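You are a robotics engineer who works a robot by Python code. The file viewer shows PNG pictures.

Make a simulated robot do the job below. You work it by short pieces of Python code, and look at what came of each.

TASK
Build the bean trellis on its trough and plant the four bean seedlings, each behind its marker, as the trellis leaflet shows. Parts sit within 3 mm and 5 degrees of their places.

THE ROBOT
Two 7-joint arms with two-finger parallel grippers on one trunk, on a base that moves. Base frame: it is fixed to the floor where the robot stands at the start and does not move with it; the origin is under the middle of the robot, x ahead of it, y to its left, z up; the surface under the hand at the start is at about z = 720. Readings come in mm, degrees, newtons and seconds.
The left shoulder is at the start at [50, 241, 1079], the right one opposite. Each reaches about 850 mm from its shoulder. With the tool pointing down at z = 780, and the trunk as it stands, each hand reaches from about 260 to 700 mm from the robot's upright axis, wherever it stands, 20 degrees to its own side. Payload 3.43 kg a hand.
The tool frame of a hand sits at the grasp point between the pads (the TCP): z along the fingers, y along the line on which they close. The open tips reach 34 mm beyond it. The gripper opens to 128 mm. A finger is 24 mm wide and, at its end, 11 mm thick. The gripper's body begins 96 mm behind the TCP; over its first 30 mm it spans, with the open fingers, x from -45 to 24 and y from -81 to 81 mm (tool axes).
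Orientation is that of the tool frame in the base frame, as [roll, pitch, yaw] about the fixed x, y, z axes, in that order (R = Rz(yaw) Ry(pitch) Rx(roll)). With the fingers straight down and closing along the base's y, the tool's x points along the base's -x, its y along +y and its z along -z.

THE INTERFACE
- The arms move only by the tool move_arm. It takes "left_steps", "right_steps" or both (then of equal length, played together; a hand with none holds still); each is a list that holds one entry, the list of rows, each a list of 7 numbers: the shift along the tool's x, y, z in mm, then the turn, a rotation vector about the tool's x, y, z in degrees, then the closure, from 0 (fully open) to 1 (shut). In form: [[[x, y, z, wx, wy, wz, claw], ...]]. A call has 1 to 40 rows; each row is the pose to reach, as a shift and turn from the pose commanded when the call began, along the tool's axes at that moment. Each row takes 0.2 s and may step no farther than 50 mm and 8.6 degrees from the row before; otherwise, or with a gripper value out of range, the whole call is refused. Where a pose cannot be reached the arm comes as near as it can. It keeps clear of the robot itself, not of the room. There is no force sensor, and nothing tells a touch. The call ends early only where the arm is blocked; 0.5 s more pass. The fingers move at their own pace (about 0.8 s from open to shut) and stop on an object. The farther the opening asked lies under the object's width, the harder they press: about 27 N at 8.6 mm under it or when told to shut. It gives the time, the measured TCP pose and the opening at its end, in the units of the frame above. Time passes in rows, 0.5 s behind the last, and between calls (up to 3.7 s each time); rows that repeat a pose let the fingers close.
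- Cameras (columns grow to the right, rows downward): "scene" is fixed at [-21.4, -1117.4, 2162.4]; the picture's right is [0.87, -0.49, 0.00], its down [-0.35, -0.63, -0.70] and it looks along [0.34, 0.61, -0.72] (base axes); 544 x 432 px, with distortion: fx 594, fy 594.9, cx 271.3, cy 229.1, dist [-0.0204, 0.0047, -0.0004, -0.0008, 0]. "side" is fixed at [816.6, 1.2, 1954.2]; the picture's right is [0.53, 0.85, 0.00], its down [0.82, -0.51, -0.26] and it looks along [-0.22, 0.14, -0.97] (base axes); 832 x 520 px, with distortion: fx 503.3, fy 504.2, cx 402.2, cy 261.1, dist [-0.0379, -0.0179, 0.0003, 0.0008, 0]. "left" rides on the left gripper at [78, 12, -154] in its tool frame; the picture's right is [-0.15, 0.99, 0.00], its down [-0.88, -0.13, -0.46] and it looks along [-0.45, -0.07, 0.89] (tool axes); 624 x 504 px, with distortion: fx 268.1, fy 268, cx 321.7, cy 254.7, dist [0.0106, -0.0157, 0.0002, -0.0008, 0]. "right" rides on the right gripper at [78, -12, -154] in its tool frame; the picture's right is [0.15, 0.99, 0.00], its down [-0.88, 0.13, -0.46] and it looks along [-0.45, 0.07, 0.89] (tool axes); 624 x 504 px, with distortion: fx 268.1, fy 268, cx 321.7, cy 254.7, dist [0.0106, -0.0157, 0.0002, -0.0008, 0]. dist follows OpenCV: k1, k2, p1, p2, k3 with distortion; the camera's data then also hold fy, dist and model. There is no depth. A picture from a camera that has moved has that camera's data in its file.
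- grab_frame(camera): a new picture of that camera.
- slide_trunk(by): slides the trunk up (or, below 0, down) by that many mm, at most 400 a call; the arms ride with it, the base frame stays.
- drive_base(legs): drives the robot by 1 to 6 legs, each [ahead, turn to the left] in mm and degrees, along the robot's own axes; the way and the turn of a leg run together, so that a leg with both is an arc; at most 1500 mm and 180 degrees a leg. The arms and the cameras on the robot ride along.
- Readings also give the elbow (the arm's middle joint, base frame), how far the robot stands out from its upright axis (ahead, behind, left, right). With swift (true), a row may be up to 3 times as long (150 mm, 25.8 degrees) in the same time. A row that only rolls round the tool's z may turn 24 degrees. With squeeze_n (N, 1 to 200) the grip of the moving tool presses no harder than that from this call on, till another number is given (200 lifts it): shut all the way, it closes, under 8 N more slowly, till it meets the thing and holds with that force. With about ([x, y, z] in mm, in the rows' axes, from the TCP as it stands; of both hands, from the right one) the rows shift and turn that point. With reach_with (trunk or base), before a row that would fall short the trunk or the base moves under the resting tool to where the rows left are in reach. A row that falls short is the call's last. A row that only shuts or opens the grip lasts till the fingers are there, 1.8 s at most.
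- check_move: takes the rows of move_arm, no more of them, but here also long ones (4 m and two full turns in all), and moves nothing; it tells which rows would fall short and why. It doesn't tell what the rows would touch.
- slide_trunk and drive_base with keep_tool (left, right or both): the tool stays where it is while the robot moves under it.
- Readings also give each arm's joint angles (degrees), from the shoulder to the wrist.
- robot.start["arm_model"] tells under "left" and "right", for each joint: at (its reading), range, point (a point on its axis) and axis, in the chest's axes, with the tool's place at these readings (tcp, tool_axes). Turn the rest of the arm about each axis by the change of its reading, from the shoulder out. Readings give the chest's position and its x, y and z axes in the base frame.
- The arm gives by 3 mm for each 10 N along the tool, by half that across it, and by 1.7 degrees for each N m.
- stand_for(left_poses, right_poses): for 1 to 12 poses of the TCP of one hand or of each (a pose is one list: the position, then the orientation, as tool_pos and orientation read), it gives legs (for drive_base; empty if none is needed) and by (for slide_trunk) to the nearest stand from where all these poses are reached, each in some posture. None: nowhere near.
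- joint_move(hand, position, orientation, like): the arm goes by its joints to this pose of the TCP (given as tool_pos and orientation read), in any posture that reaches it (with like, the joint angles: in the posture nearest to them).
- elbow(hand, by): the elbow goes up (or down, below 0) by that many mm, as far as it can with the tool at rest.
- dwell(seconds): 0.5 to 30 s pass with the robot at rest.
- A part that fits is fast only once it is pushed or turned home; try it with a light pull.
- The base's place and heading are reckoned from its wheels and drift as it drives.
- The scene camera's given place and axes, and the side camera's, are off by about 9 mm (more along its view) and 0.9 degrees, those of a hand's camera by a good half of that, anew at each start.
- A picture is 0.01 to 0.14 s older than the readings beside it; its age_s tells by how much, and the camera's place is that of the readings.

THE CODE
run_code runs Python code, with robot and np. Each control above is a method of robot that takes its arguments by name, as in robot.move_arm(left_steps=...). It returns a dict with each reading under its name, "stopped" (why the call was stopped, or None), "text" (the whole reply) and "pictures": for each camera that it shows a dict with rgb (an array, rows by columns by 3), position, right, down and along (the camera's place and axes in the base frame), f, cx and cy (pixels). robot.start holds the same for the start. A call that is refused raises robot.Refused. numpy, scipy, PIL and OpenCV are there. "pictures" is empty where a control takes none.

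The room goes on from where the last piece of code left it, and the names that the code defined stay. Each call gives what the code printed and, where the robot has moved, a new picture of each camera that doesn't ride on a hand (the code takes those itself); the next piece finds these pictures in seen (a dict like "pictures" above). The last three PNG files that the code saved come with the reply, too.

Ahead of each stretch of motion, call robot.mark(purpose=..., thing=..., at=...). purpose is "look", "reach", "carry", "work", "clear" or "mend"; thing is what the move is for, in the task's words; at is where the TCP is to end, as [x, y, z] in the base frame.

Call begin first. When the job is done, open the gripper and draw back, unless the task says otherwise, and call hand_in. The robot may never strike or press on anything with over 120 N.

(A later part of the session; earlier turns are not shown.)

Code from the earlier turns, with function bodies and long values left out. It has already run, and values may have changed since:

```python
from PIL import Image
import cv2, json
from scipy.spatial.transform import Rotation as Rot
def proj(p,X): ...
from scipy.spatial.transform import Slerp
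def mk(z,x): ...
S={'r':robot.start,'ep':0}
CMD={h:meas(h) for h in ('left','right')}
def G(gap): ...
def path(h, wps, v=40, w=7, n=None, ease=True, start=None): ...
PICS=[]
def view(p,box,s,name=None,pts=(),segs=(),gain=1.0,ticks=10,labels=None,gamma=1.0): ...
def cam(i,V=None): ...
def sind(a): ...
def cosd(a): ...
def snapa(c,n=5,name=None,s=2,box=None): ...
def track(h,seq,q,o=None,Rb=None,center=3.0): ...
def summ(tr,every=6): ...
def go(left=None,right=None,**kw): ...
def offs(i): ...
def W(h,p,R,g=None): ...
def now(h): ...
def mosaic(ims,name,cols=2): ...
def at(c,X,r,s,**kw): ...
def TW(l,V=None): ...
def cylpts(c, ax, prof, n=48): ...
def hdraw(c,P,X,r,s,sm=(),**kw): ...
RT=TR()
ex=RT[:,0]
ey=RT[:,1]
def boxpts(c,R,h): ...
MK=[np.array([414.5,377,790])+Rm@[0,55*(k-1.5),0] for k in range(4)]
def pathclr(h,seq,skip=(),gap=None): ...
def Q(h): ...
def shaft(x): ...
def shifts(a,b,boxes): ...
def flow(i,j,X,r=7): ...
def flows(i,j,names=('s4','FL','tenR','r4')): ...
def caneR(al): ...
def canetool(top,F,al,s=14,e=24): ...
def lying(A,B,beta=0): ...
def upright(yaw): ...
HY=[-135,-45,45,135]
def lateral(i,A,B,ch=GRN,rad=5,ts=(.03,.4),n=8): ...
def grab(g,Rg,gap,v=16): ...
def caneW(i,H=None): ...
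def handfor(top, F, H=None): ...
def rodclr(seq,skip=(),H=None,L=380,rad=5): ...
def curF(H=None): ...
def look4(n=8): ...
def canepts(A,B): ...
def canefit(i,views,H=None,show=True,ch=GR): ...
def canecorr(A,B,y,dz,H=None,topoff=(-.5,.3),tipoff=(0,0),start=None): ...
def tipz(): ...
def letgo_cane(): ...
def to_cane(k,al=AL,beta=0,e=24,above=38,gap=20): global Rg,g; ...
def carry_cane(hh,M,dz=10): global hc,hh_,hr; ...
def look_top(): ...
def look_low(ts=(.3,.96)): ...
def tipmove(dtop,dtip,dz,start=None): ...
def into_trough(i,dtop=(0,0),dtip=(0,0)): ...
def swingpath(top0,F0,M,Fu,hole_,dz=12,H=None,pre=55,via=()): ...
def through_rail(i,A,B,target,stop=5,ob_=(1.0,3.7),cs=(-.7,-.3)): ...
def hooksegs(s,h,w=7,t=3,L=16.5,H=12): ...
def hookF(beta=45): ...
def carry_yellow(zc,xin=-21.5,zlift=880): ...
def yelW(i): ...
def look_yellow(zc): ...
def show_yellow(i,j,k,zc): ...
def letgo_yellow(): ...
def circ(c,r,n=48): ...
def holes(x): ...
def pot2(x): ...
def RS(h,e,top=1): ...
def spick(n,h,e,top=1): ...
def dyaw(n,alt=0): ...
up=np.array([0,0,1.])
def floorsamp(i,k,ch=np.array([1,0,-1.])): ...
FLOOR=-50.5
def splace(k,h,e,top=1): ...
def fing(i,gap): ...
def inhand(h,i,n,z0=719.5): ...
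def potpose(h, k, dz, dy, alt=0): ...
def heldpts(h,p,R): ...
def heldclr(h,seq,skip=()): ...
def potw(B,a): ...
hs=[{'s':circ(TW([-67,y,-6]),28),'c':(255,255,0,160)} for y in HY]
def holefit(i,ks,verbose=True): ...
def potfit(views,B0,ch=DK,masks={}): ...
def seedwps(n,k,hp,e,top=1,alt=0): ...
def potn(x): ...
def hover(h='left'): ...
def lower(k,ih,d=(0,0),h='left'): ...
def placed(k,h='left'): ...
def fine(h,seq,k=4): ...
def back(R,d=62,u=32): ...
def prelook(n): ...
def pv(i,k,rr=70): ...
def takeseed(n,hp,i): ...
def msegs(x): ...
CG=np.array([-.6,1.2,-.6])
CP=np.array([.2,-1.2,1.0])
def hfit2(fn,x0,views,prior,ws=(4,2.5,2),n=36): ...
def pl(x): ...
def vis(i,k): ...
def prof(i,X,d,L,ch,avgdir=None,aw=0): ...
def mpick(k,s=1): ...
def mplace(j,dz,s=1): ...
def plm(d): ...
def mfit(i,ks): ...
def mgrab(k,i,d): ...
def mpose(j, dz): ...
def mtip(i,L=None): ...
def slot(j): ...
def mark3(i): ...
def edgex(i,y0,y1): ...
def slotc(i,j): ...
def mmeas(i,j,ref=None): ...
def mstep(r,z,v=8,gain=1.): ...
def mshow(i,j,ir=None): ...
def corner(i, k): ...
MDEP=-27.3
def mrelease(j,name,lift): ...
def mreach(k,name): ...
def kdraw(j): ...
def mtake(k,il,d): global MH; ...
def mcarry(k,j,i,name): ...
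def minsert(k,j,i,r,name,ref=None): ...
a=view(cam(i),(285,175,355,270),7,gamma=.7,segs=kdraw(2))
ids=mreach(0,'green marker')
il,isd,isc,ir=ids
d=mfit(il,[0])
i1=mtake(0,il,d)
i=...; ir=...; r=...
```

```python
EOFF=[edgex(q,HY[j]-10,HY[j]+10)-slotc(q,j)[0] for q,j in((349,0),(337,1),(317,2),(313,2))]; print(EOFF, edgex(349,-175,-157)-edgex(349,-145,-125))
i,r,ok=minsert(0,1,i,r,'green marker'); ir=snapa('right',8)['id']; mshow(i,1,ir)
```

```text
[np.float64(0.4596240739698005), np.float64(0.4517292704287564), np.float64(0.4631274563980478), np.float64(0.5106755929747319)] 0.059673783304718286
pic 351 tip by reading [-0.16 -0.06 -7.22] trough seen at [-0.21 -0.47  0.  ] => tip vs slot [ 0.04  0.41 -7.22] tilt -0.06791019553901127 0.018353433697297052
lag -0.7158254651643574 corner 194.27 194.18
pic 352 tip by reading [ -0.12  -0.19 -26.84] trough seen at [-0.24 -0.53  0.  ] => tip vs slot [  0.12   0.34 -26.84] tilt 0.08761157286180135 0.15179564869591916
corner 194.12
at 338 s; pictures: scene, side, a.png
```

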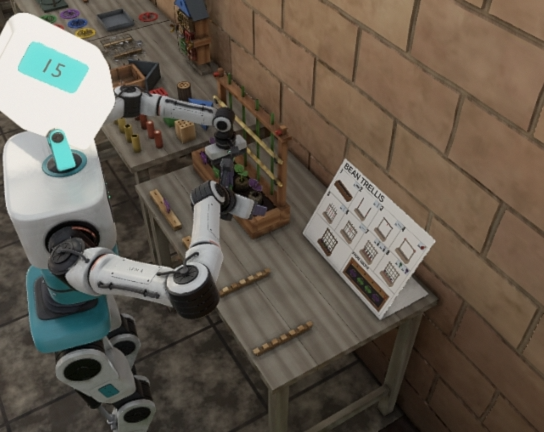

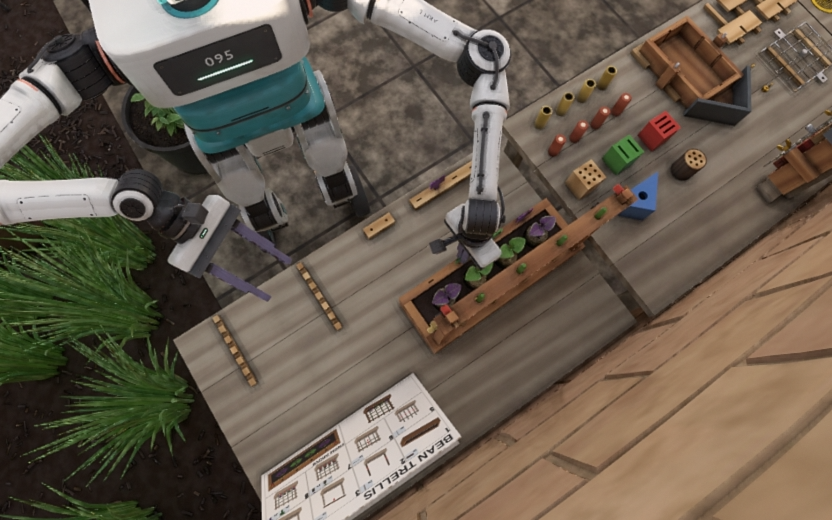

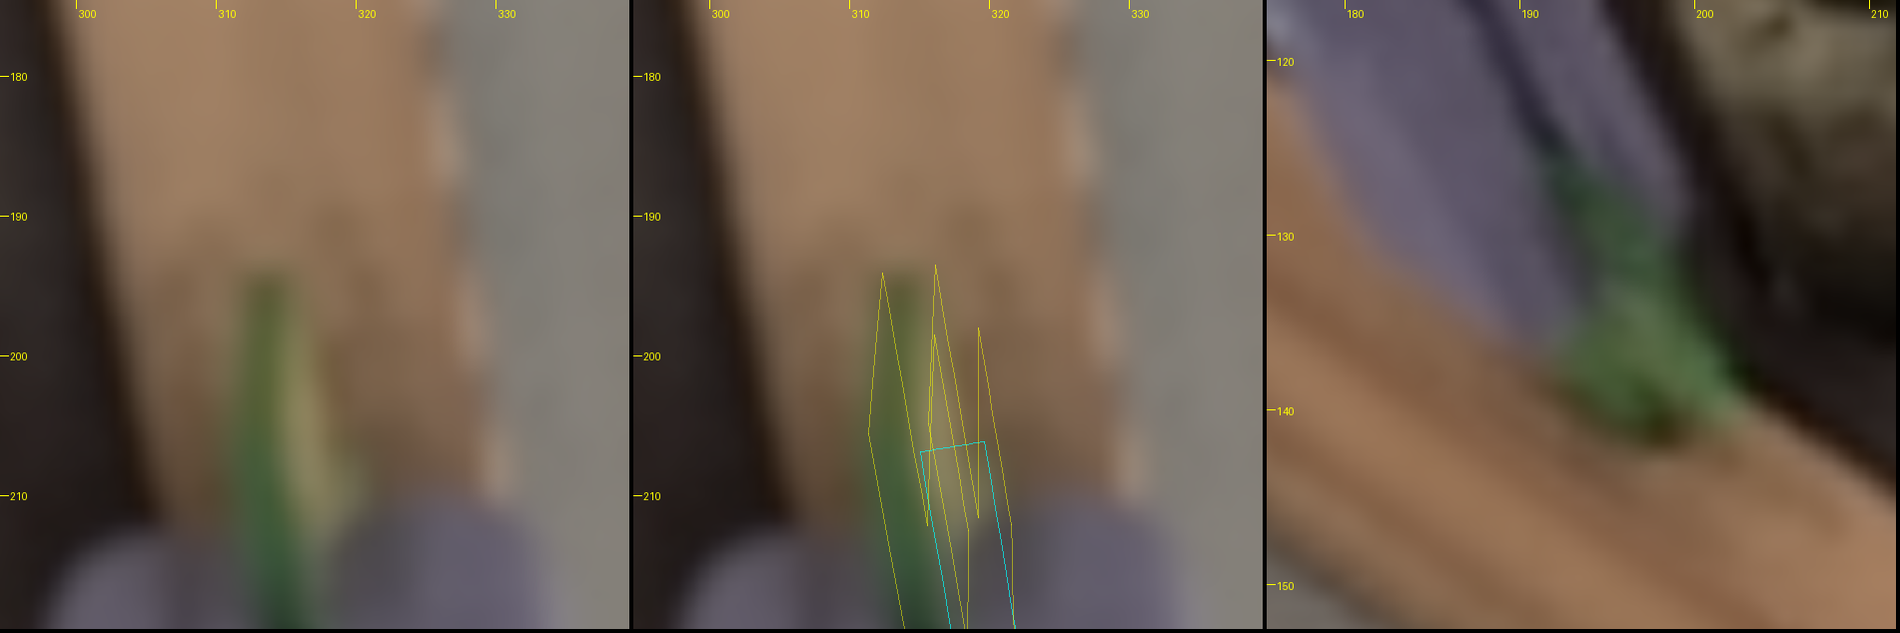

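```python
i=mrelease(1,'green marker',3.)
a=view(cam(i),(285,175,355,270),7,gamma=.7,segs=kdraw(1))
ids=mreach(1,'purple marker'); il,isd,isc,ir=ids
mosaic([a]+[at(cam(q),TW([-120,HY[1],22]),r_,330/r_,gamma=.8,segs=kdraw(1)) for q,r_ in((ir,25),(isd,20))],'a.png',3)
flows(308,isd,('FL','FR','tenR','r4'))
d=mfit(il,[1]); hdraw(cam(il),plm(d),MK[1]-15*up,70,7,segs=fing(il,S['r']['left_finger_gap']),gamma=.7).save('b.png')
def endy(i):
    s,v,g=prof(i,TW([-95,-200,0]),ey,6,np.array([1.,0,0]),ex,8); w=np.maximum(-g-.5*(-g).max(),0); return (s*w).sum()/w.sum()
print(proj(cam(349),TW([-95,-200,0])),endy(349)-slotc(349,0)[1])
```

```text
gap 14.1
11 {'trough': (30.2, 0), 'yu': (32.6, 4), 'S2': (7.6, 1), 'K1': (5.1, 2), 'M1': (12.8, 0)}
left tcp [415.8 347.4 838.1] err [ 5.41  7.65 -0.24] rot err [-0.04, 0.18, -0.03] gap 18.3 q [60.1, 80.6, -86.5, 122.5, 71.5, -71.0, 147.0] elb [240.5, 564.5, 1178.3]
t 341.1 chest [35.8, 48.2, 1211.1] base [31.9, 47.1, -9.7]
[355, 356, 357, 358]
   FL [0.03 0.01] 0.03 mm along x 0.1
   FR [ 0.06 -0.04] 0.02 mm along x 0.0
   tenR [ 0.01 -0.01] 0.02 mm along x -0.0
   r4 [0.01 0.  ] 0.02 mm along x 0.0
[(355, 1, 48, 0.37)]
shift [1] [-0.61  1.02 -1.11]
[250.22   2.53] 0.7997064892244201
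at 341 s; pictures: scene, side, a.png, b.png
```

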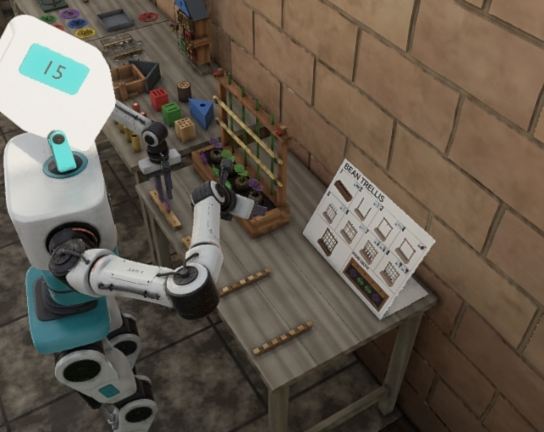

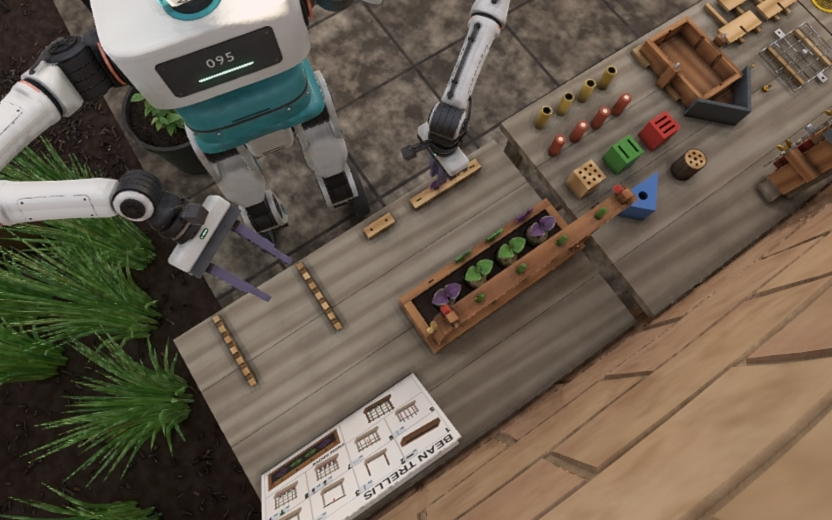

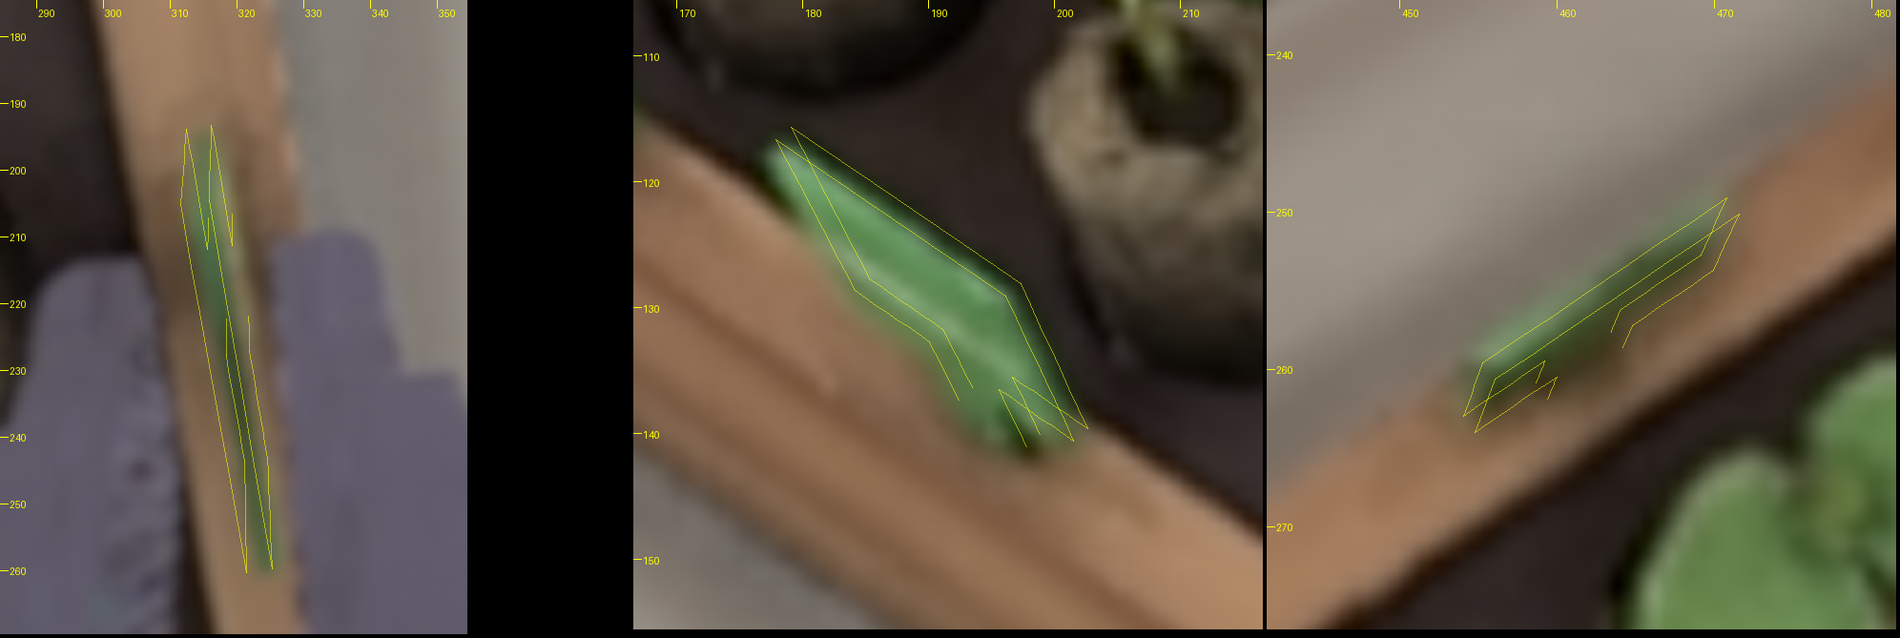

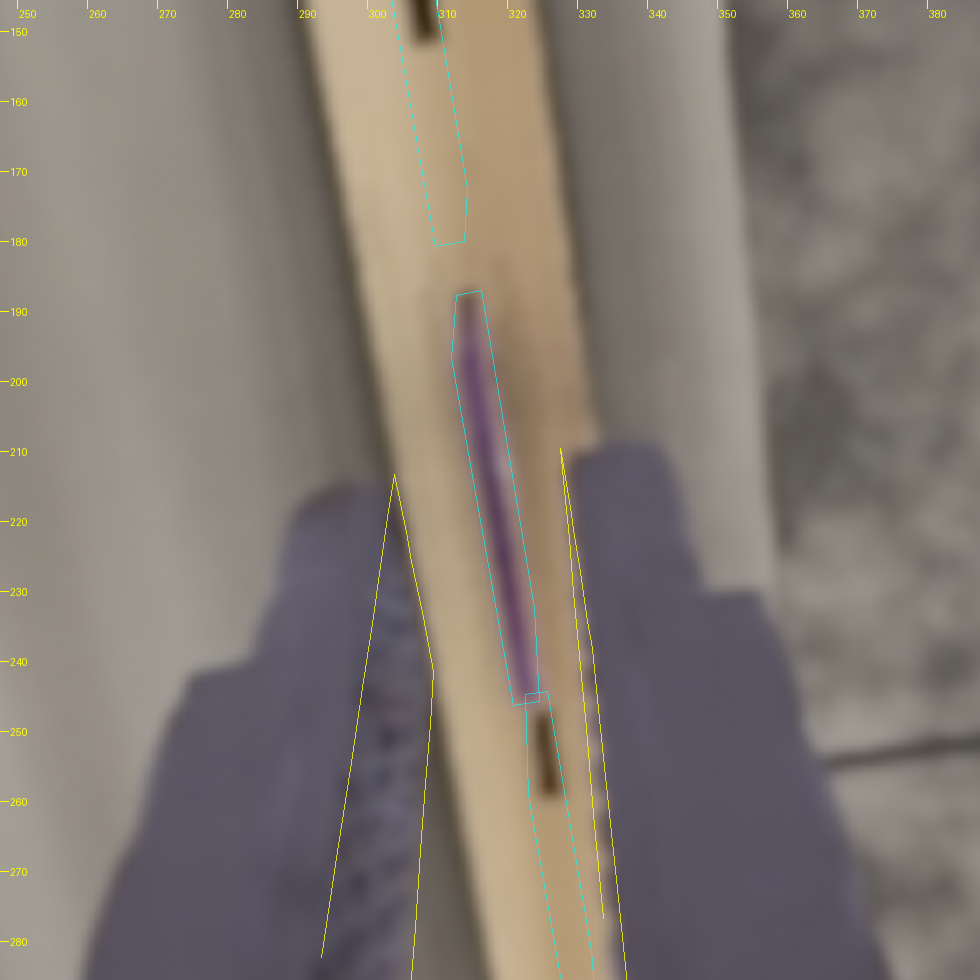

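```python
def ref0(i):
    e0=edgex(i,-195,-180); e1=edgex(i,-175,-157); return np.array([e1+(e1-e0)*.5-.47,endy(i)-.5,0])
i1=mtake(1,il,d)
if i1:
    i=mcarry(1,0,i1,'purple marker'); r=mmeas(i,0,ref0(i)); ir=snapa('right',8)['id']; mshow(i,0,ir); print(corner(i,1),edgex(i,-195,-180),edgex(i,-175,-157))
    view(cam(i),(200,60,400,260),4,name='b.png',segs=[slot(0),[TW([-110,-100,0]),TW([-110,-200,0]),TW([-30,-200,0])]],ticks=20,gamma=.8)
```

```text
[(359, 1, 34, 0.61)]
shift [1] [-0.95  0.46 -0.12]
359 tool err [-0.52  0.87 -0.58] [ 0.09 -0.26  0.15] plate top in tool [ 1.47 -0.04 17.54]
gap 2.1 corner 192.59 192.57 {'top': array([ 1.47,  0.31, 17.54]), 'up': array([-0., -0., -1.])}
15 {'mholder': (36.7, 2), 'S1': (19.3, 0), 'yu': (32.4, 4)}
pic 361 tip by reading [-0.58 -0.53  4.33] trough seen at [ 0.34 -0.9   0.  ] => tip vs slot [-0.92  0.37  4.33] tilt 0.2098766190224787 0.030077969550196024
192.4 0.8782803157902311 0.8315717232246382
at 347 s; pictures: scene, side, a.png, b.png
```

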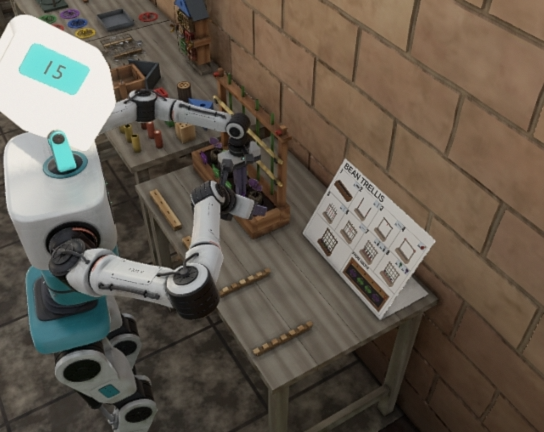

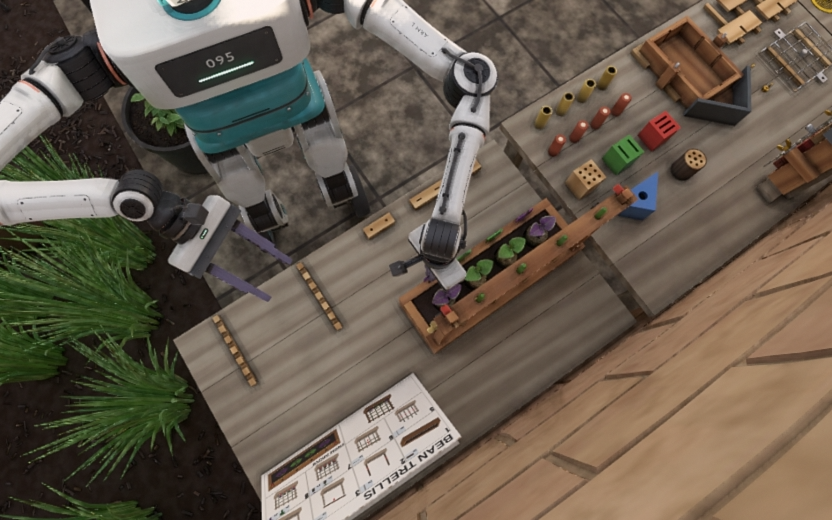

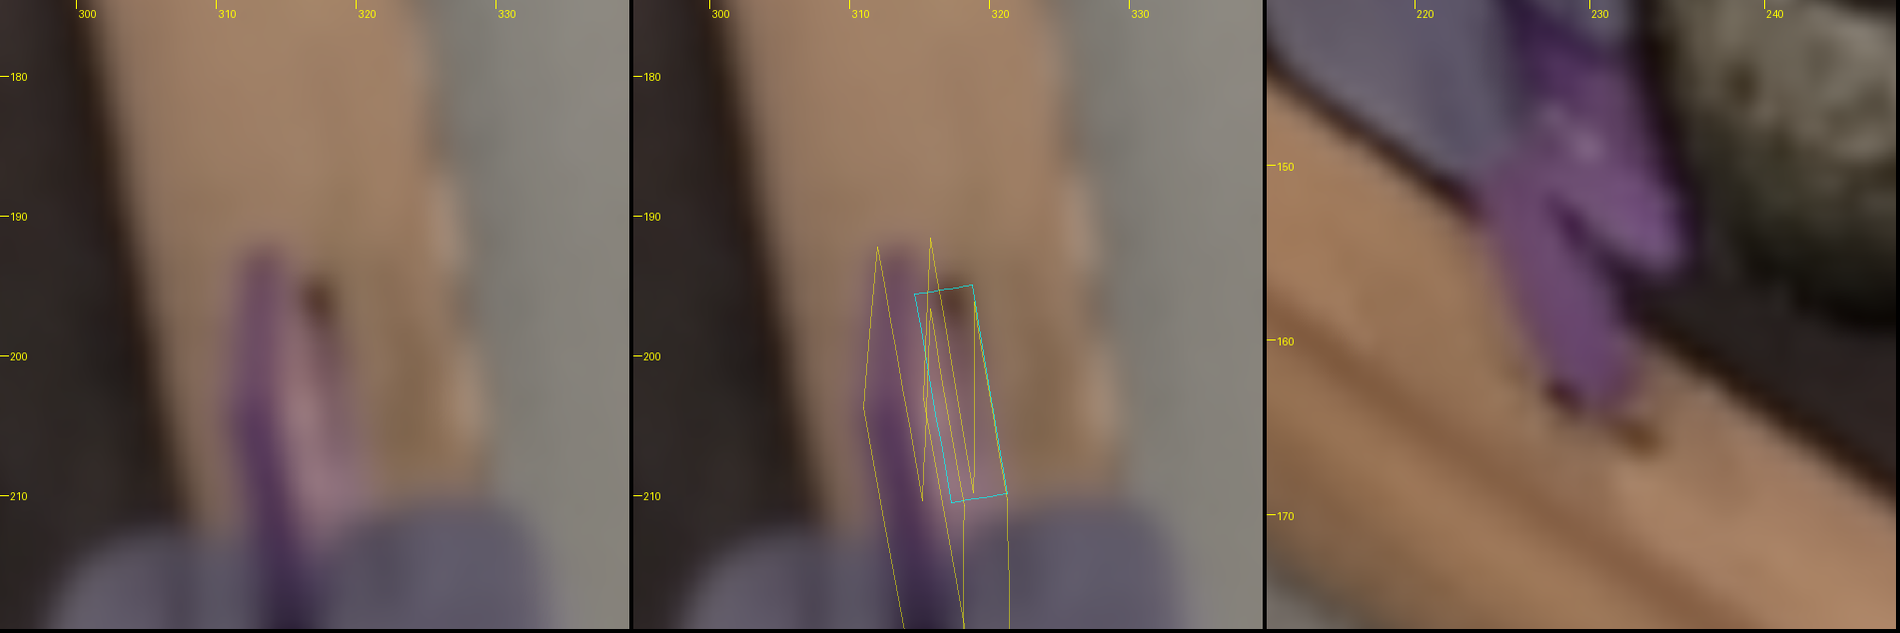

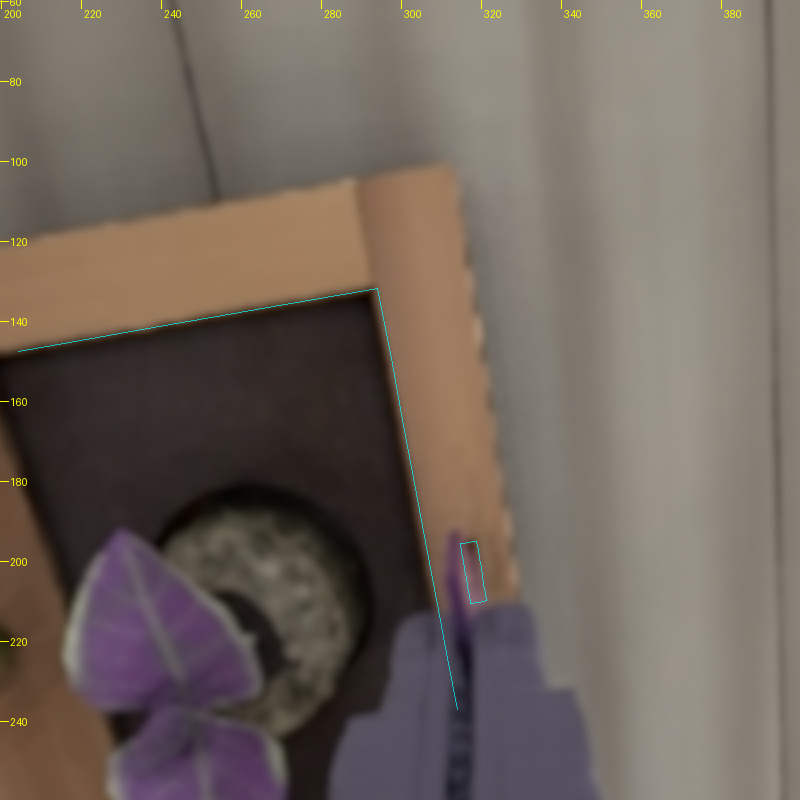

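```python
i=mstep(r*[.85,.8,1],2.6); r=mmeas(i,0,ref0(i))
if abs(r[0])<.6: i,r,ok=minsert(1,0,i,r,'purple marker',ref0)
ir=snapa('right',8)['id']; mshow(i,0,ir)
```

```text
pic 363 tip by reading [-0.69 -0.44  2.33] trough seen at [-0.3  -0.49  0.  ] => tip vs slot [-0.39  0.05  2.33] tilt 0.24193931375181707 0.024554326582292122
pic 364 tip by reading [-0.65 -0.44 -6.92] trough seen at [-0.87 -0.41  0.  ] => tip vs slot [ 0.22 -0.03 -6.92] tilt 0.2519850766165621 -0.057677525725227954
lag -0.4233177371390866 corner 192.2 192.43
pic 365 tip by reading [ -0.11  -0.08 -26.51] trough seen at [-0.47 -0.07  0.  ] => tip vs slot [  0.37  -0.01 -26.51] tilt 0.21352171151150967 -0.01950146275741302
corner 192.39
at 349 s; pictures: scene, side, a.png
```

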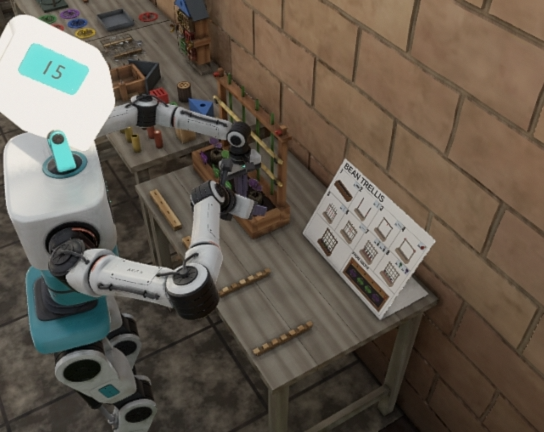

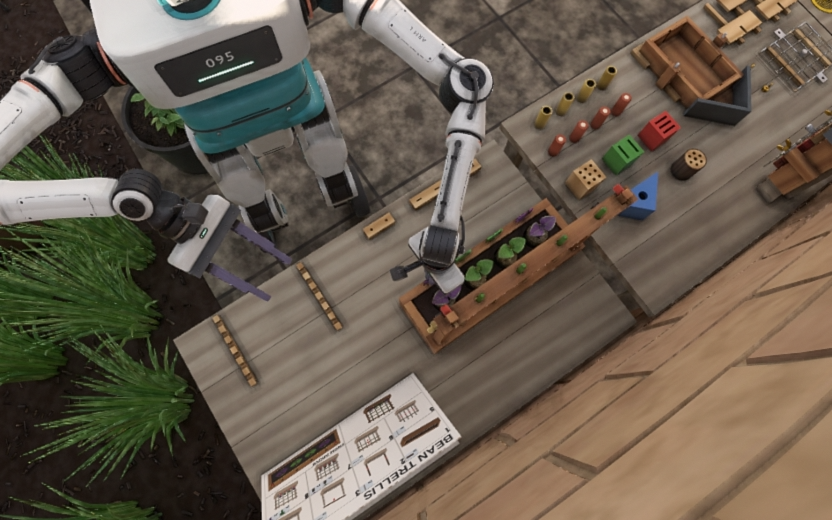

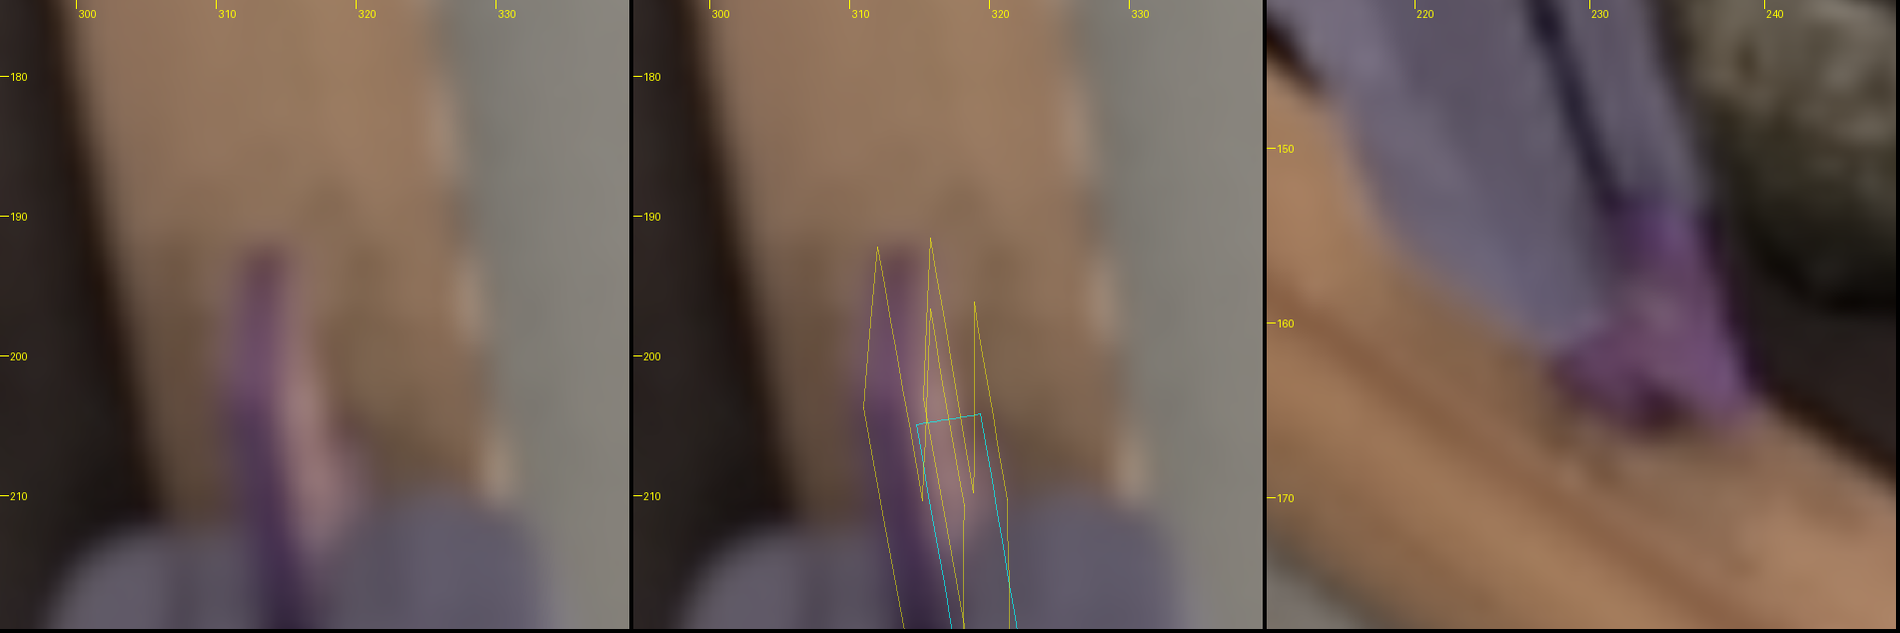

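```python
i=mrelease(0,'purple marker',3.3)
pn,Rn=now('left'); Rf=mk([sind(22),0,-cosd(22)],-ey); pf=np.array([500,320,985.])
s1=path('left',[W('left',pn+22*up,Rn)],v=12,ease=False)
s2=path('left',[W('left',pn+38*up-30*ex+6*ey,Rn),W('left',pn+62*up-75*ex+50*ey,Slerp([0,1],Rot.from_matrix([Rn,Rf]))(.4).as_matrix(),G(30)),W('left',pf,Rf,0.)],v=28,start=s1[-1]); seq=s1+s2
print(len(seq),pathclr('left',fine('left',seq))); summ(track('left',seq,Q('left')),3)
robot.mark(purpose='clear',thing='purple marker',at=pf.tolist())
go(left=seq,right=[(CMD['right'][0],CMD['right'][1],0.)]*len(seq))
ids=look4(10); print(ids); il,isd,isc,ir=ids
flows(308,isd,('FL','FR','tenR','r4')); flows(225,isd,('FR','tenR','r4'))
view(cam(il),(0,0,624,504),2,name='a.png',ticks=50,gamma=.85)
view(cam(ir),(60,0,360,240),4.5,name='b.png',ticks=50,gamma=.85)
view(cam(isd),(380,170,660,370),5,name='c.png',ticks=50,gamma=.85)
```

```text
gap 14.6
11 {'trough': (29.3, 0), 'yu': (32.4, 4), 'S1': (7.8, 1), 'K0': (5.4, 2)}
  max err 0.2 min margin 12 min elbow z 1144
      [ 75.  35. -84.  72.  79. -84. 140.] [ 407.  391. 1144.] 0.0
      [ 81.  42. -90.  88.  82. -84. 149.] [ 395.  427. 1173.] 0.0
      [ 77.  61. -83. 115.  72. -84. 157.] [ 332.  507. 1176.] 0.1
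      [ 73.  78. -74. 131.  68. -82. 156.] [ 256.  559. 1192.] 0.1
      [ 71.  81. -71. 132.  68. -82. 155.] [ 244.  565. 1195.] 0.0
left tcp [499.7 319.6 986.3] err [ 4.34  6.24 -0.36] rot err [0.0, 0.35, -0.09] gap 128.0 q [75.8, 81.3, -76.8, 131.0, 68.8, -80.0, 153.5] elb [240.9, 567.3, 1200.8]
right tcp [ 503.4  -98.3 1096.3] err [ 6.56  4.34 -2.25] rot err [0.29, -0.03, 0.16] gap 128.0 q [112.9, 47.8, -105.9, 124.4, -108.0, 46.5, 46.3] elb [211.4, -442.7, 1294.7]
t 353.0 chest [35.6, 49.4, 1213.5] base [31.9, 47.1, -9.7]
[368, 369, 370, 371]
   FL [0.02 0.02] 0.04 mm along x 0.1
   FR [ 0.04 -0.16] 0.04 mm along x -0.3
   tenR [-0.01  0.01] 0.02 mm along x 0.0
   r4 [ 0.04 -0.03] 0.02 mm along x 0.0
   FR [ 0.2  -0.55] 0.15 mm along x -0.8
   tenR [ 0.07 -0.11] 0.1 mm along x -0.1
   r4 [0.01 0.01] 0.05 mm along x 0.0
at 353 s; pictures: scene, side, a.png, b.png, c.png
```

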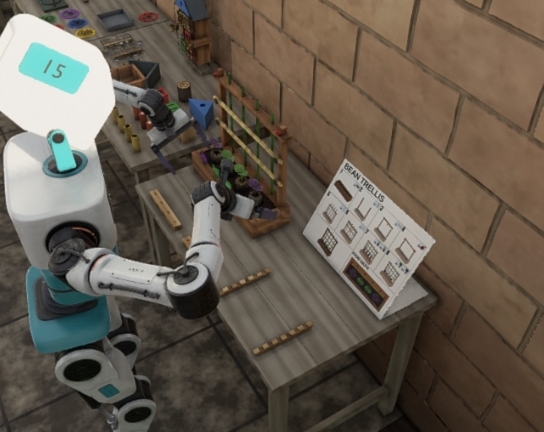

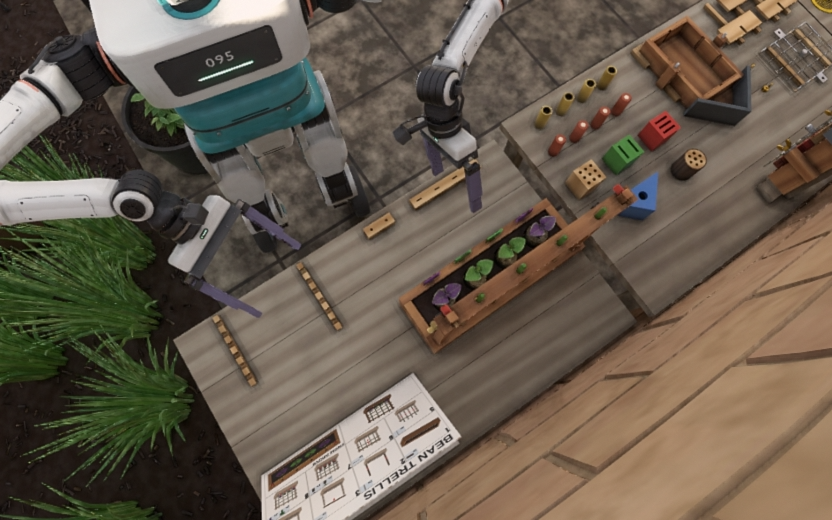

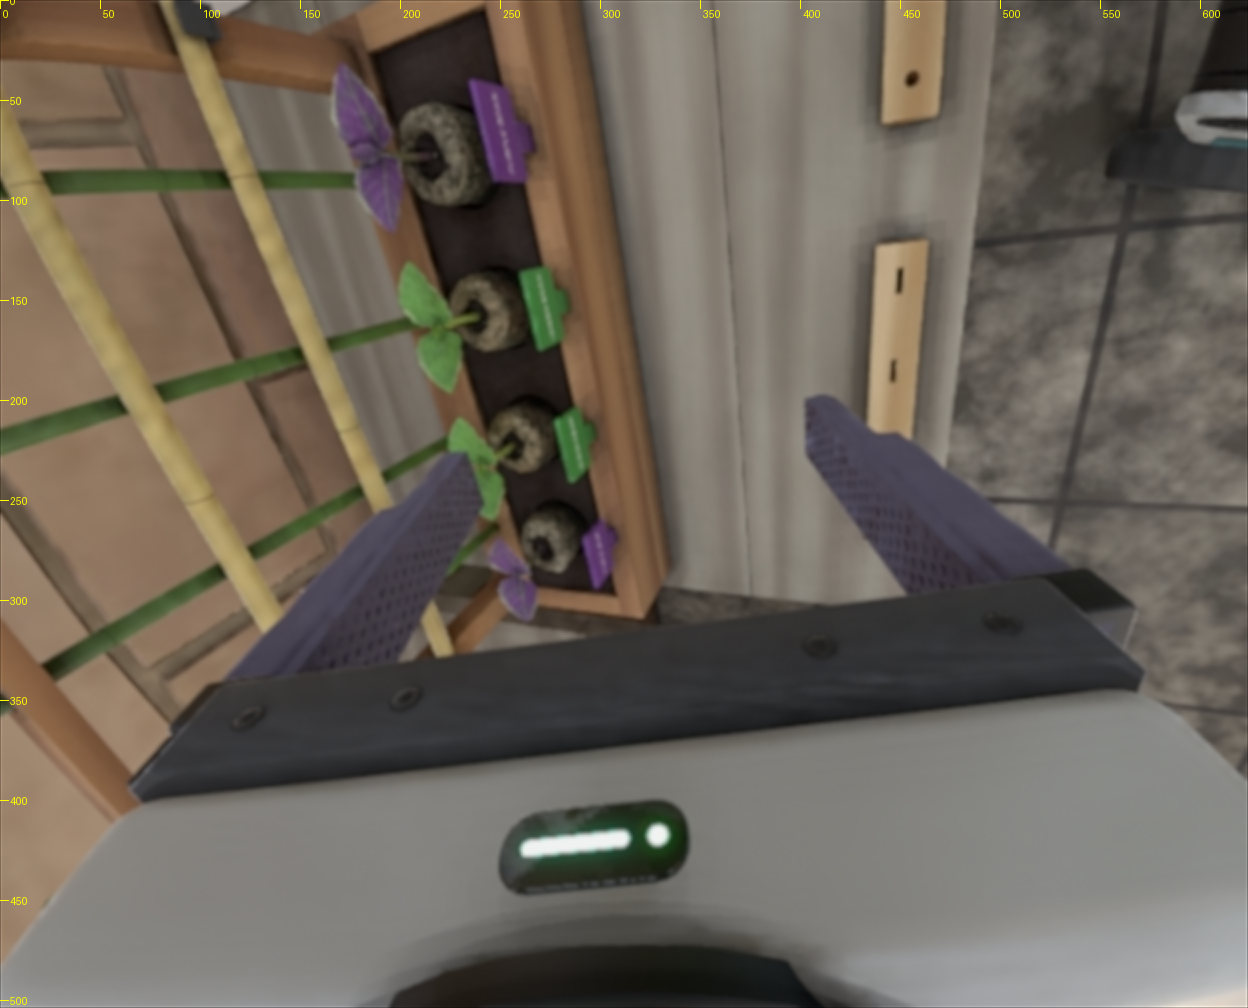

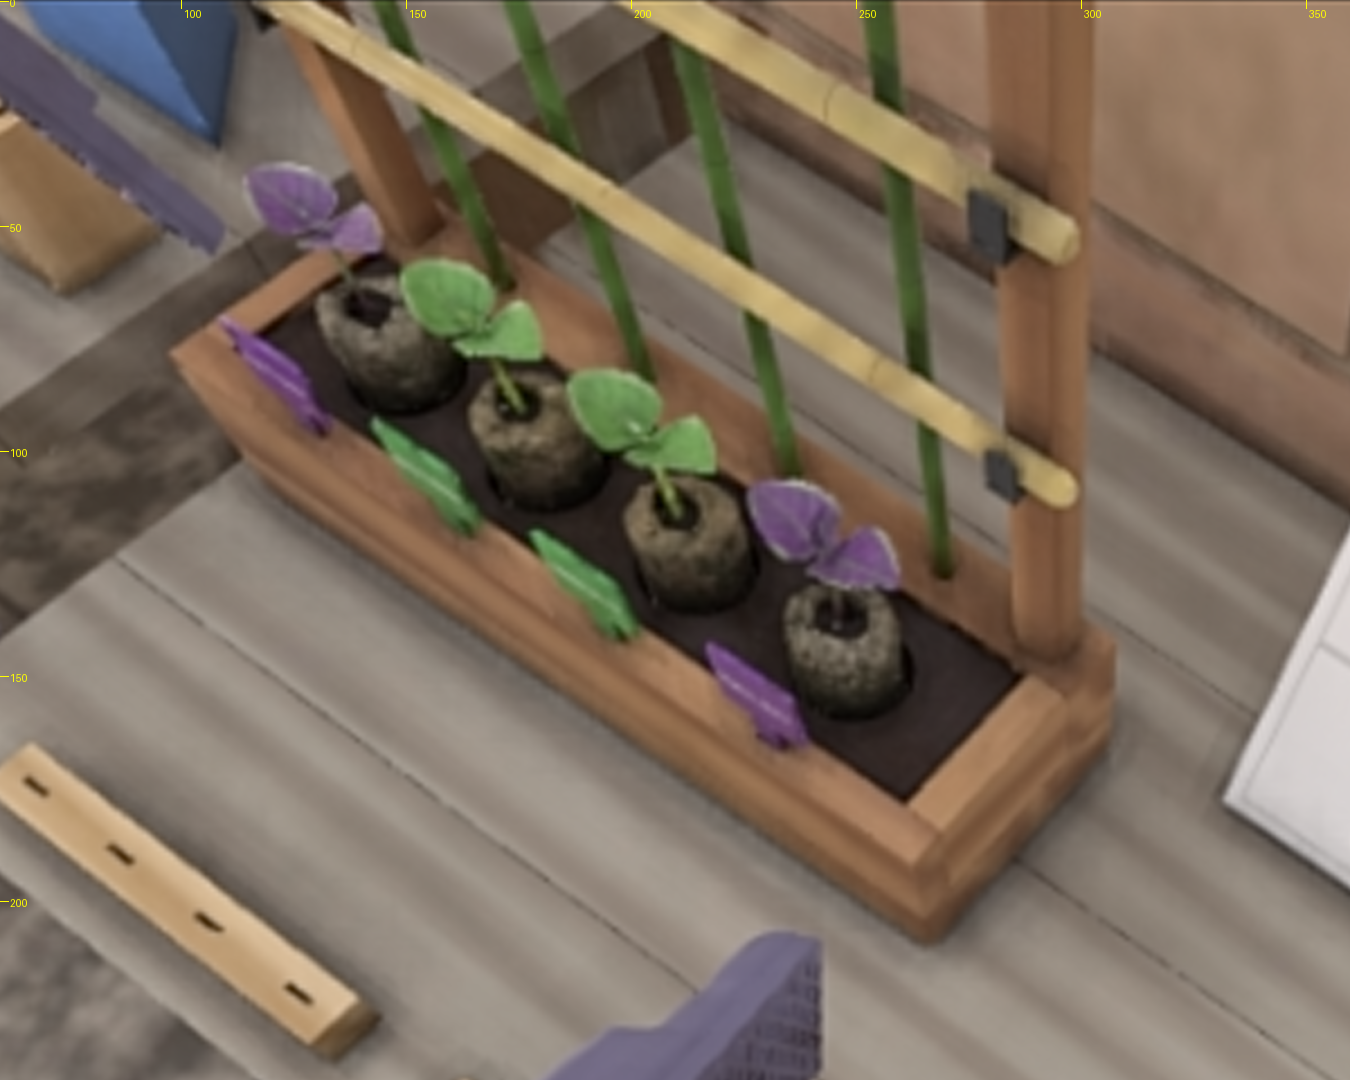

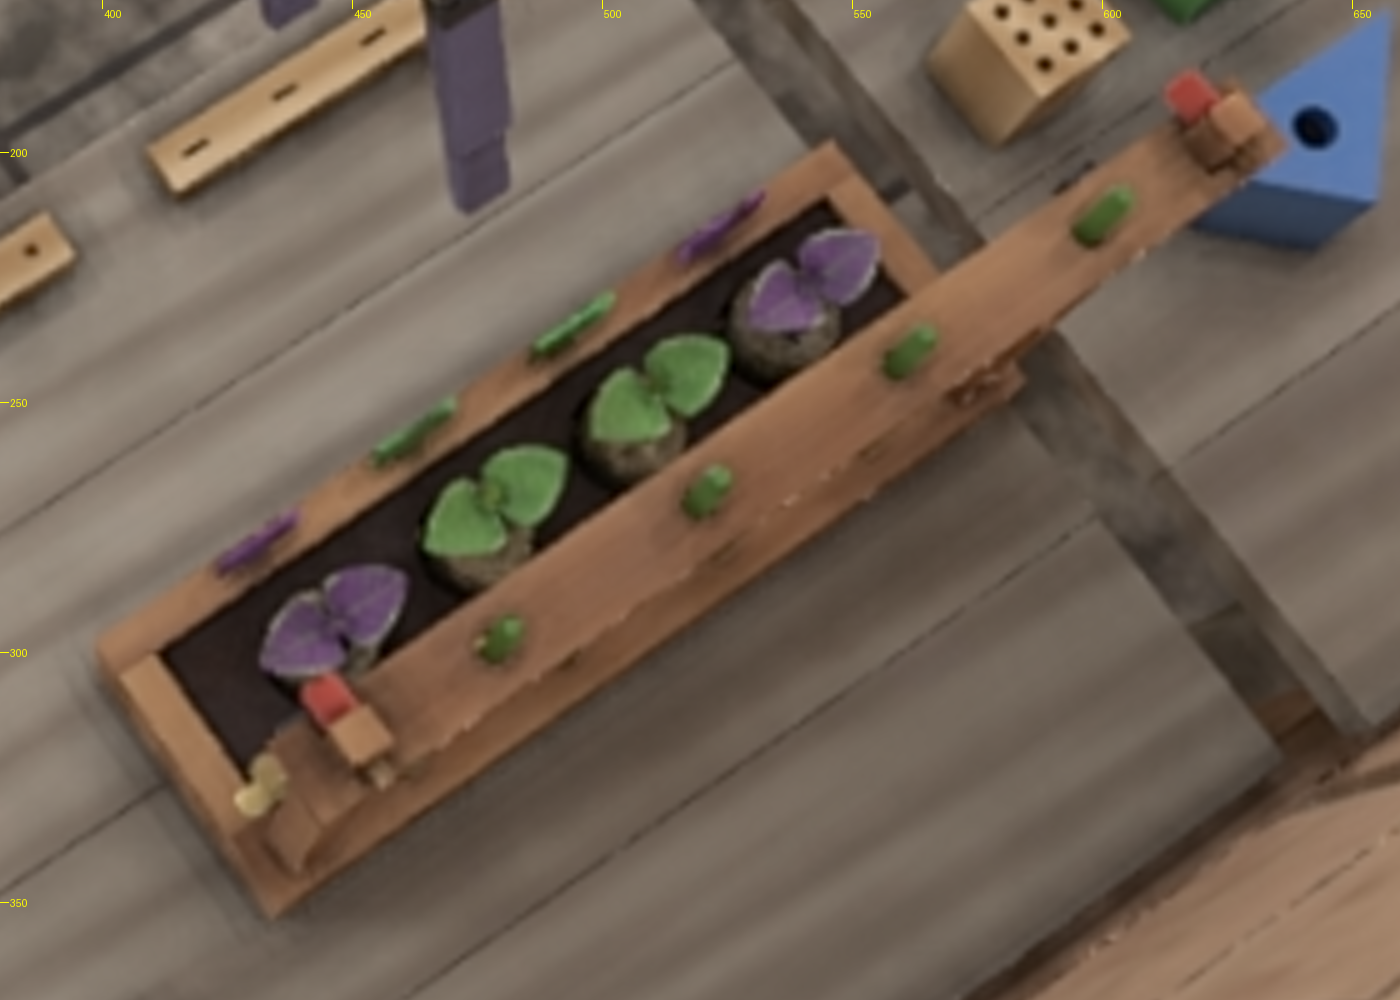

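```python
KCH=[CP,CG,CG,CP]
def kp(x): return [boxpts(TW([-120+x[3*j],HY[j]+x[3*j+1],70+MDEP-14.6+x[3*j+2]]),RT,[1.6,21.8,14.6]) for j in range(4)]
x,sm=hfit2(kp,np.zeros(12),[(cam(q),j,KCH[j]) for q in(il,isd,ir) for j in range(4)],[5]*12); print('markers dx,dy,dz\n',x.reshape(4,3))
print('left cam edge check',edgex(il,-195,-175),edgex(il,-100,-80),endy(il))
# pots: gap ring round each pot in top views
ims=[]
for q,k in((361,0),(349,0),(337,1),(313,2),(313,3),(349,1),(337,2)):
    B=TW([-67,HY[k],FLOOR]); ims.append(hdraw(cam(q),[cylpts(B,up,[(44.5,24),(72,24.5),(76,21)])],B+55*up,52,4.4,segs=hs,gamma=.5,ticks=0))
mosaic(ims,'a.png',4)
segs=[[TW([-17.8,-220,z]),TW([-17.8,-180,z])] for z in(110,200)]+[circ(TW([-17.8,-220,z]),.5) for z in(110,200)]
mosaic([at(cam(241),TW([-17.8,-205,110]),45,8,segs=segs,pts=[TW([-17.8,-220,110])]),at(cam(ir),TW([-17.8,-205,155]),45,8,segs=segs,pts=[TW([-17.8,-220,z]) for z in(110,200)]),
        at(cam(254),TW([-17.8,205,155]),60,6,pts=[TW([-17.8,220,z]) for z in(110,200)]),at(cam(isc),TW([-17.8,0,200]),75,4.8,ticks=0,gamma=.8)],'b.png',2)
a0=np.asarray(PICS[1]['rgb'],np.float32); a1=np.asarray(PICS[isd]['rgb'],np.float32)
dif=np.abs(cv2.GaussianBlur(a0/a0.mean()-a1/a1.mean(),(0,0),1)).max(2); Image.fromarray(np.clip(a1*.45+np.clip(dif*500,0,255)[...,None]*[1,0,0],0,255).astype(np.uint8)).resize((1664,1040)).save('c.png')
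```

```text
[(368, 0, 36, 0.33), (368, 1, 33, 0.2), (368, 2, 33, 0.21), (368, 3, 32, 0.23), (369, 0, 36, 0.19), (369, 1, 36, 0.25), (369, 2, 34, 0.25), (369, 3, 36, 0.25), (371, 0, 33, 0.39), (371, 1, 33, 0.39), (371, 2, 31, 0.33), (371, 3, 33, 0.52)]
markers dx,dy,dz
 [[ 0.3  -0.45  3.32]
 [-1.8  -0.96  3.29]
 [-1.07 -1.47  3.47]
 [-0.81 -1.8   3.49]]
left cam edge check 0.7312390407044504 0.6904932209469803 0.2060263920118653
at 353 s; pictures: a.png, b.png, c.png
```

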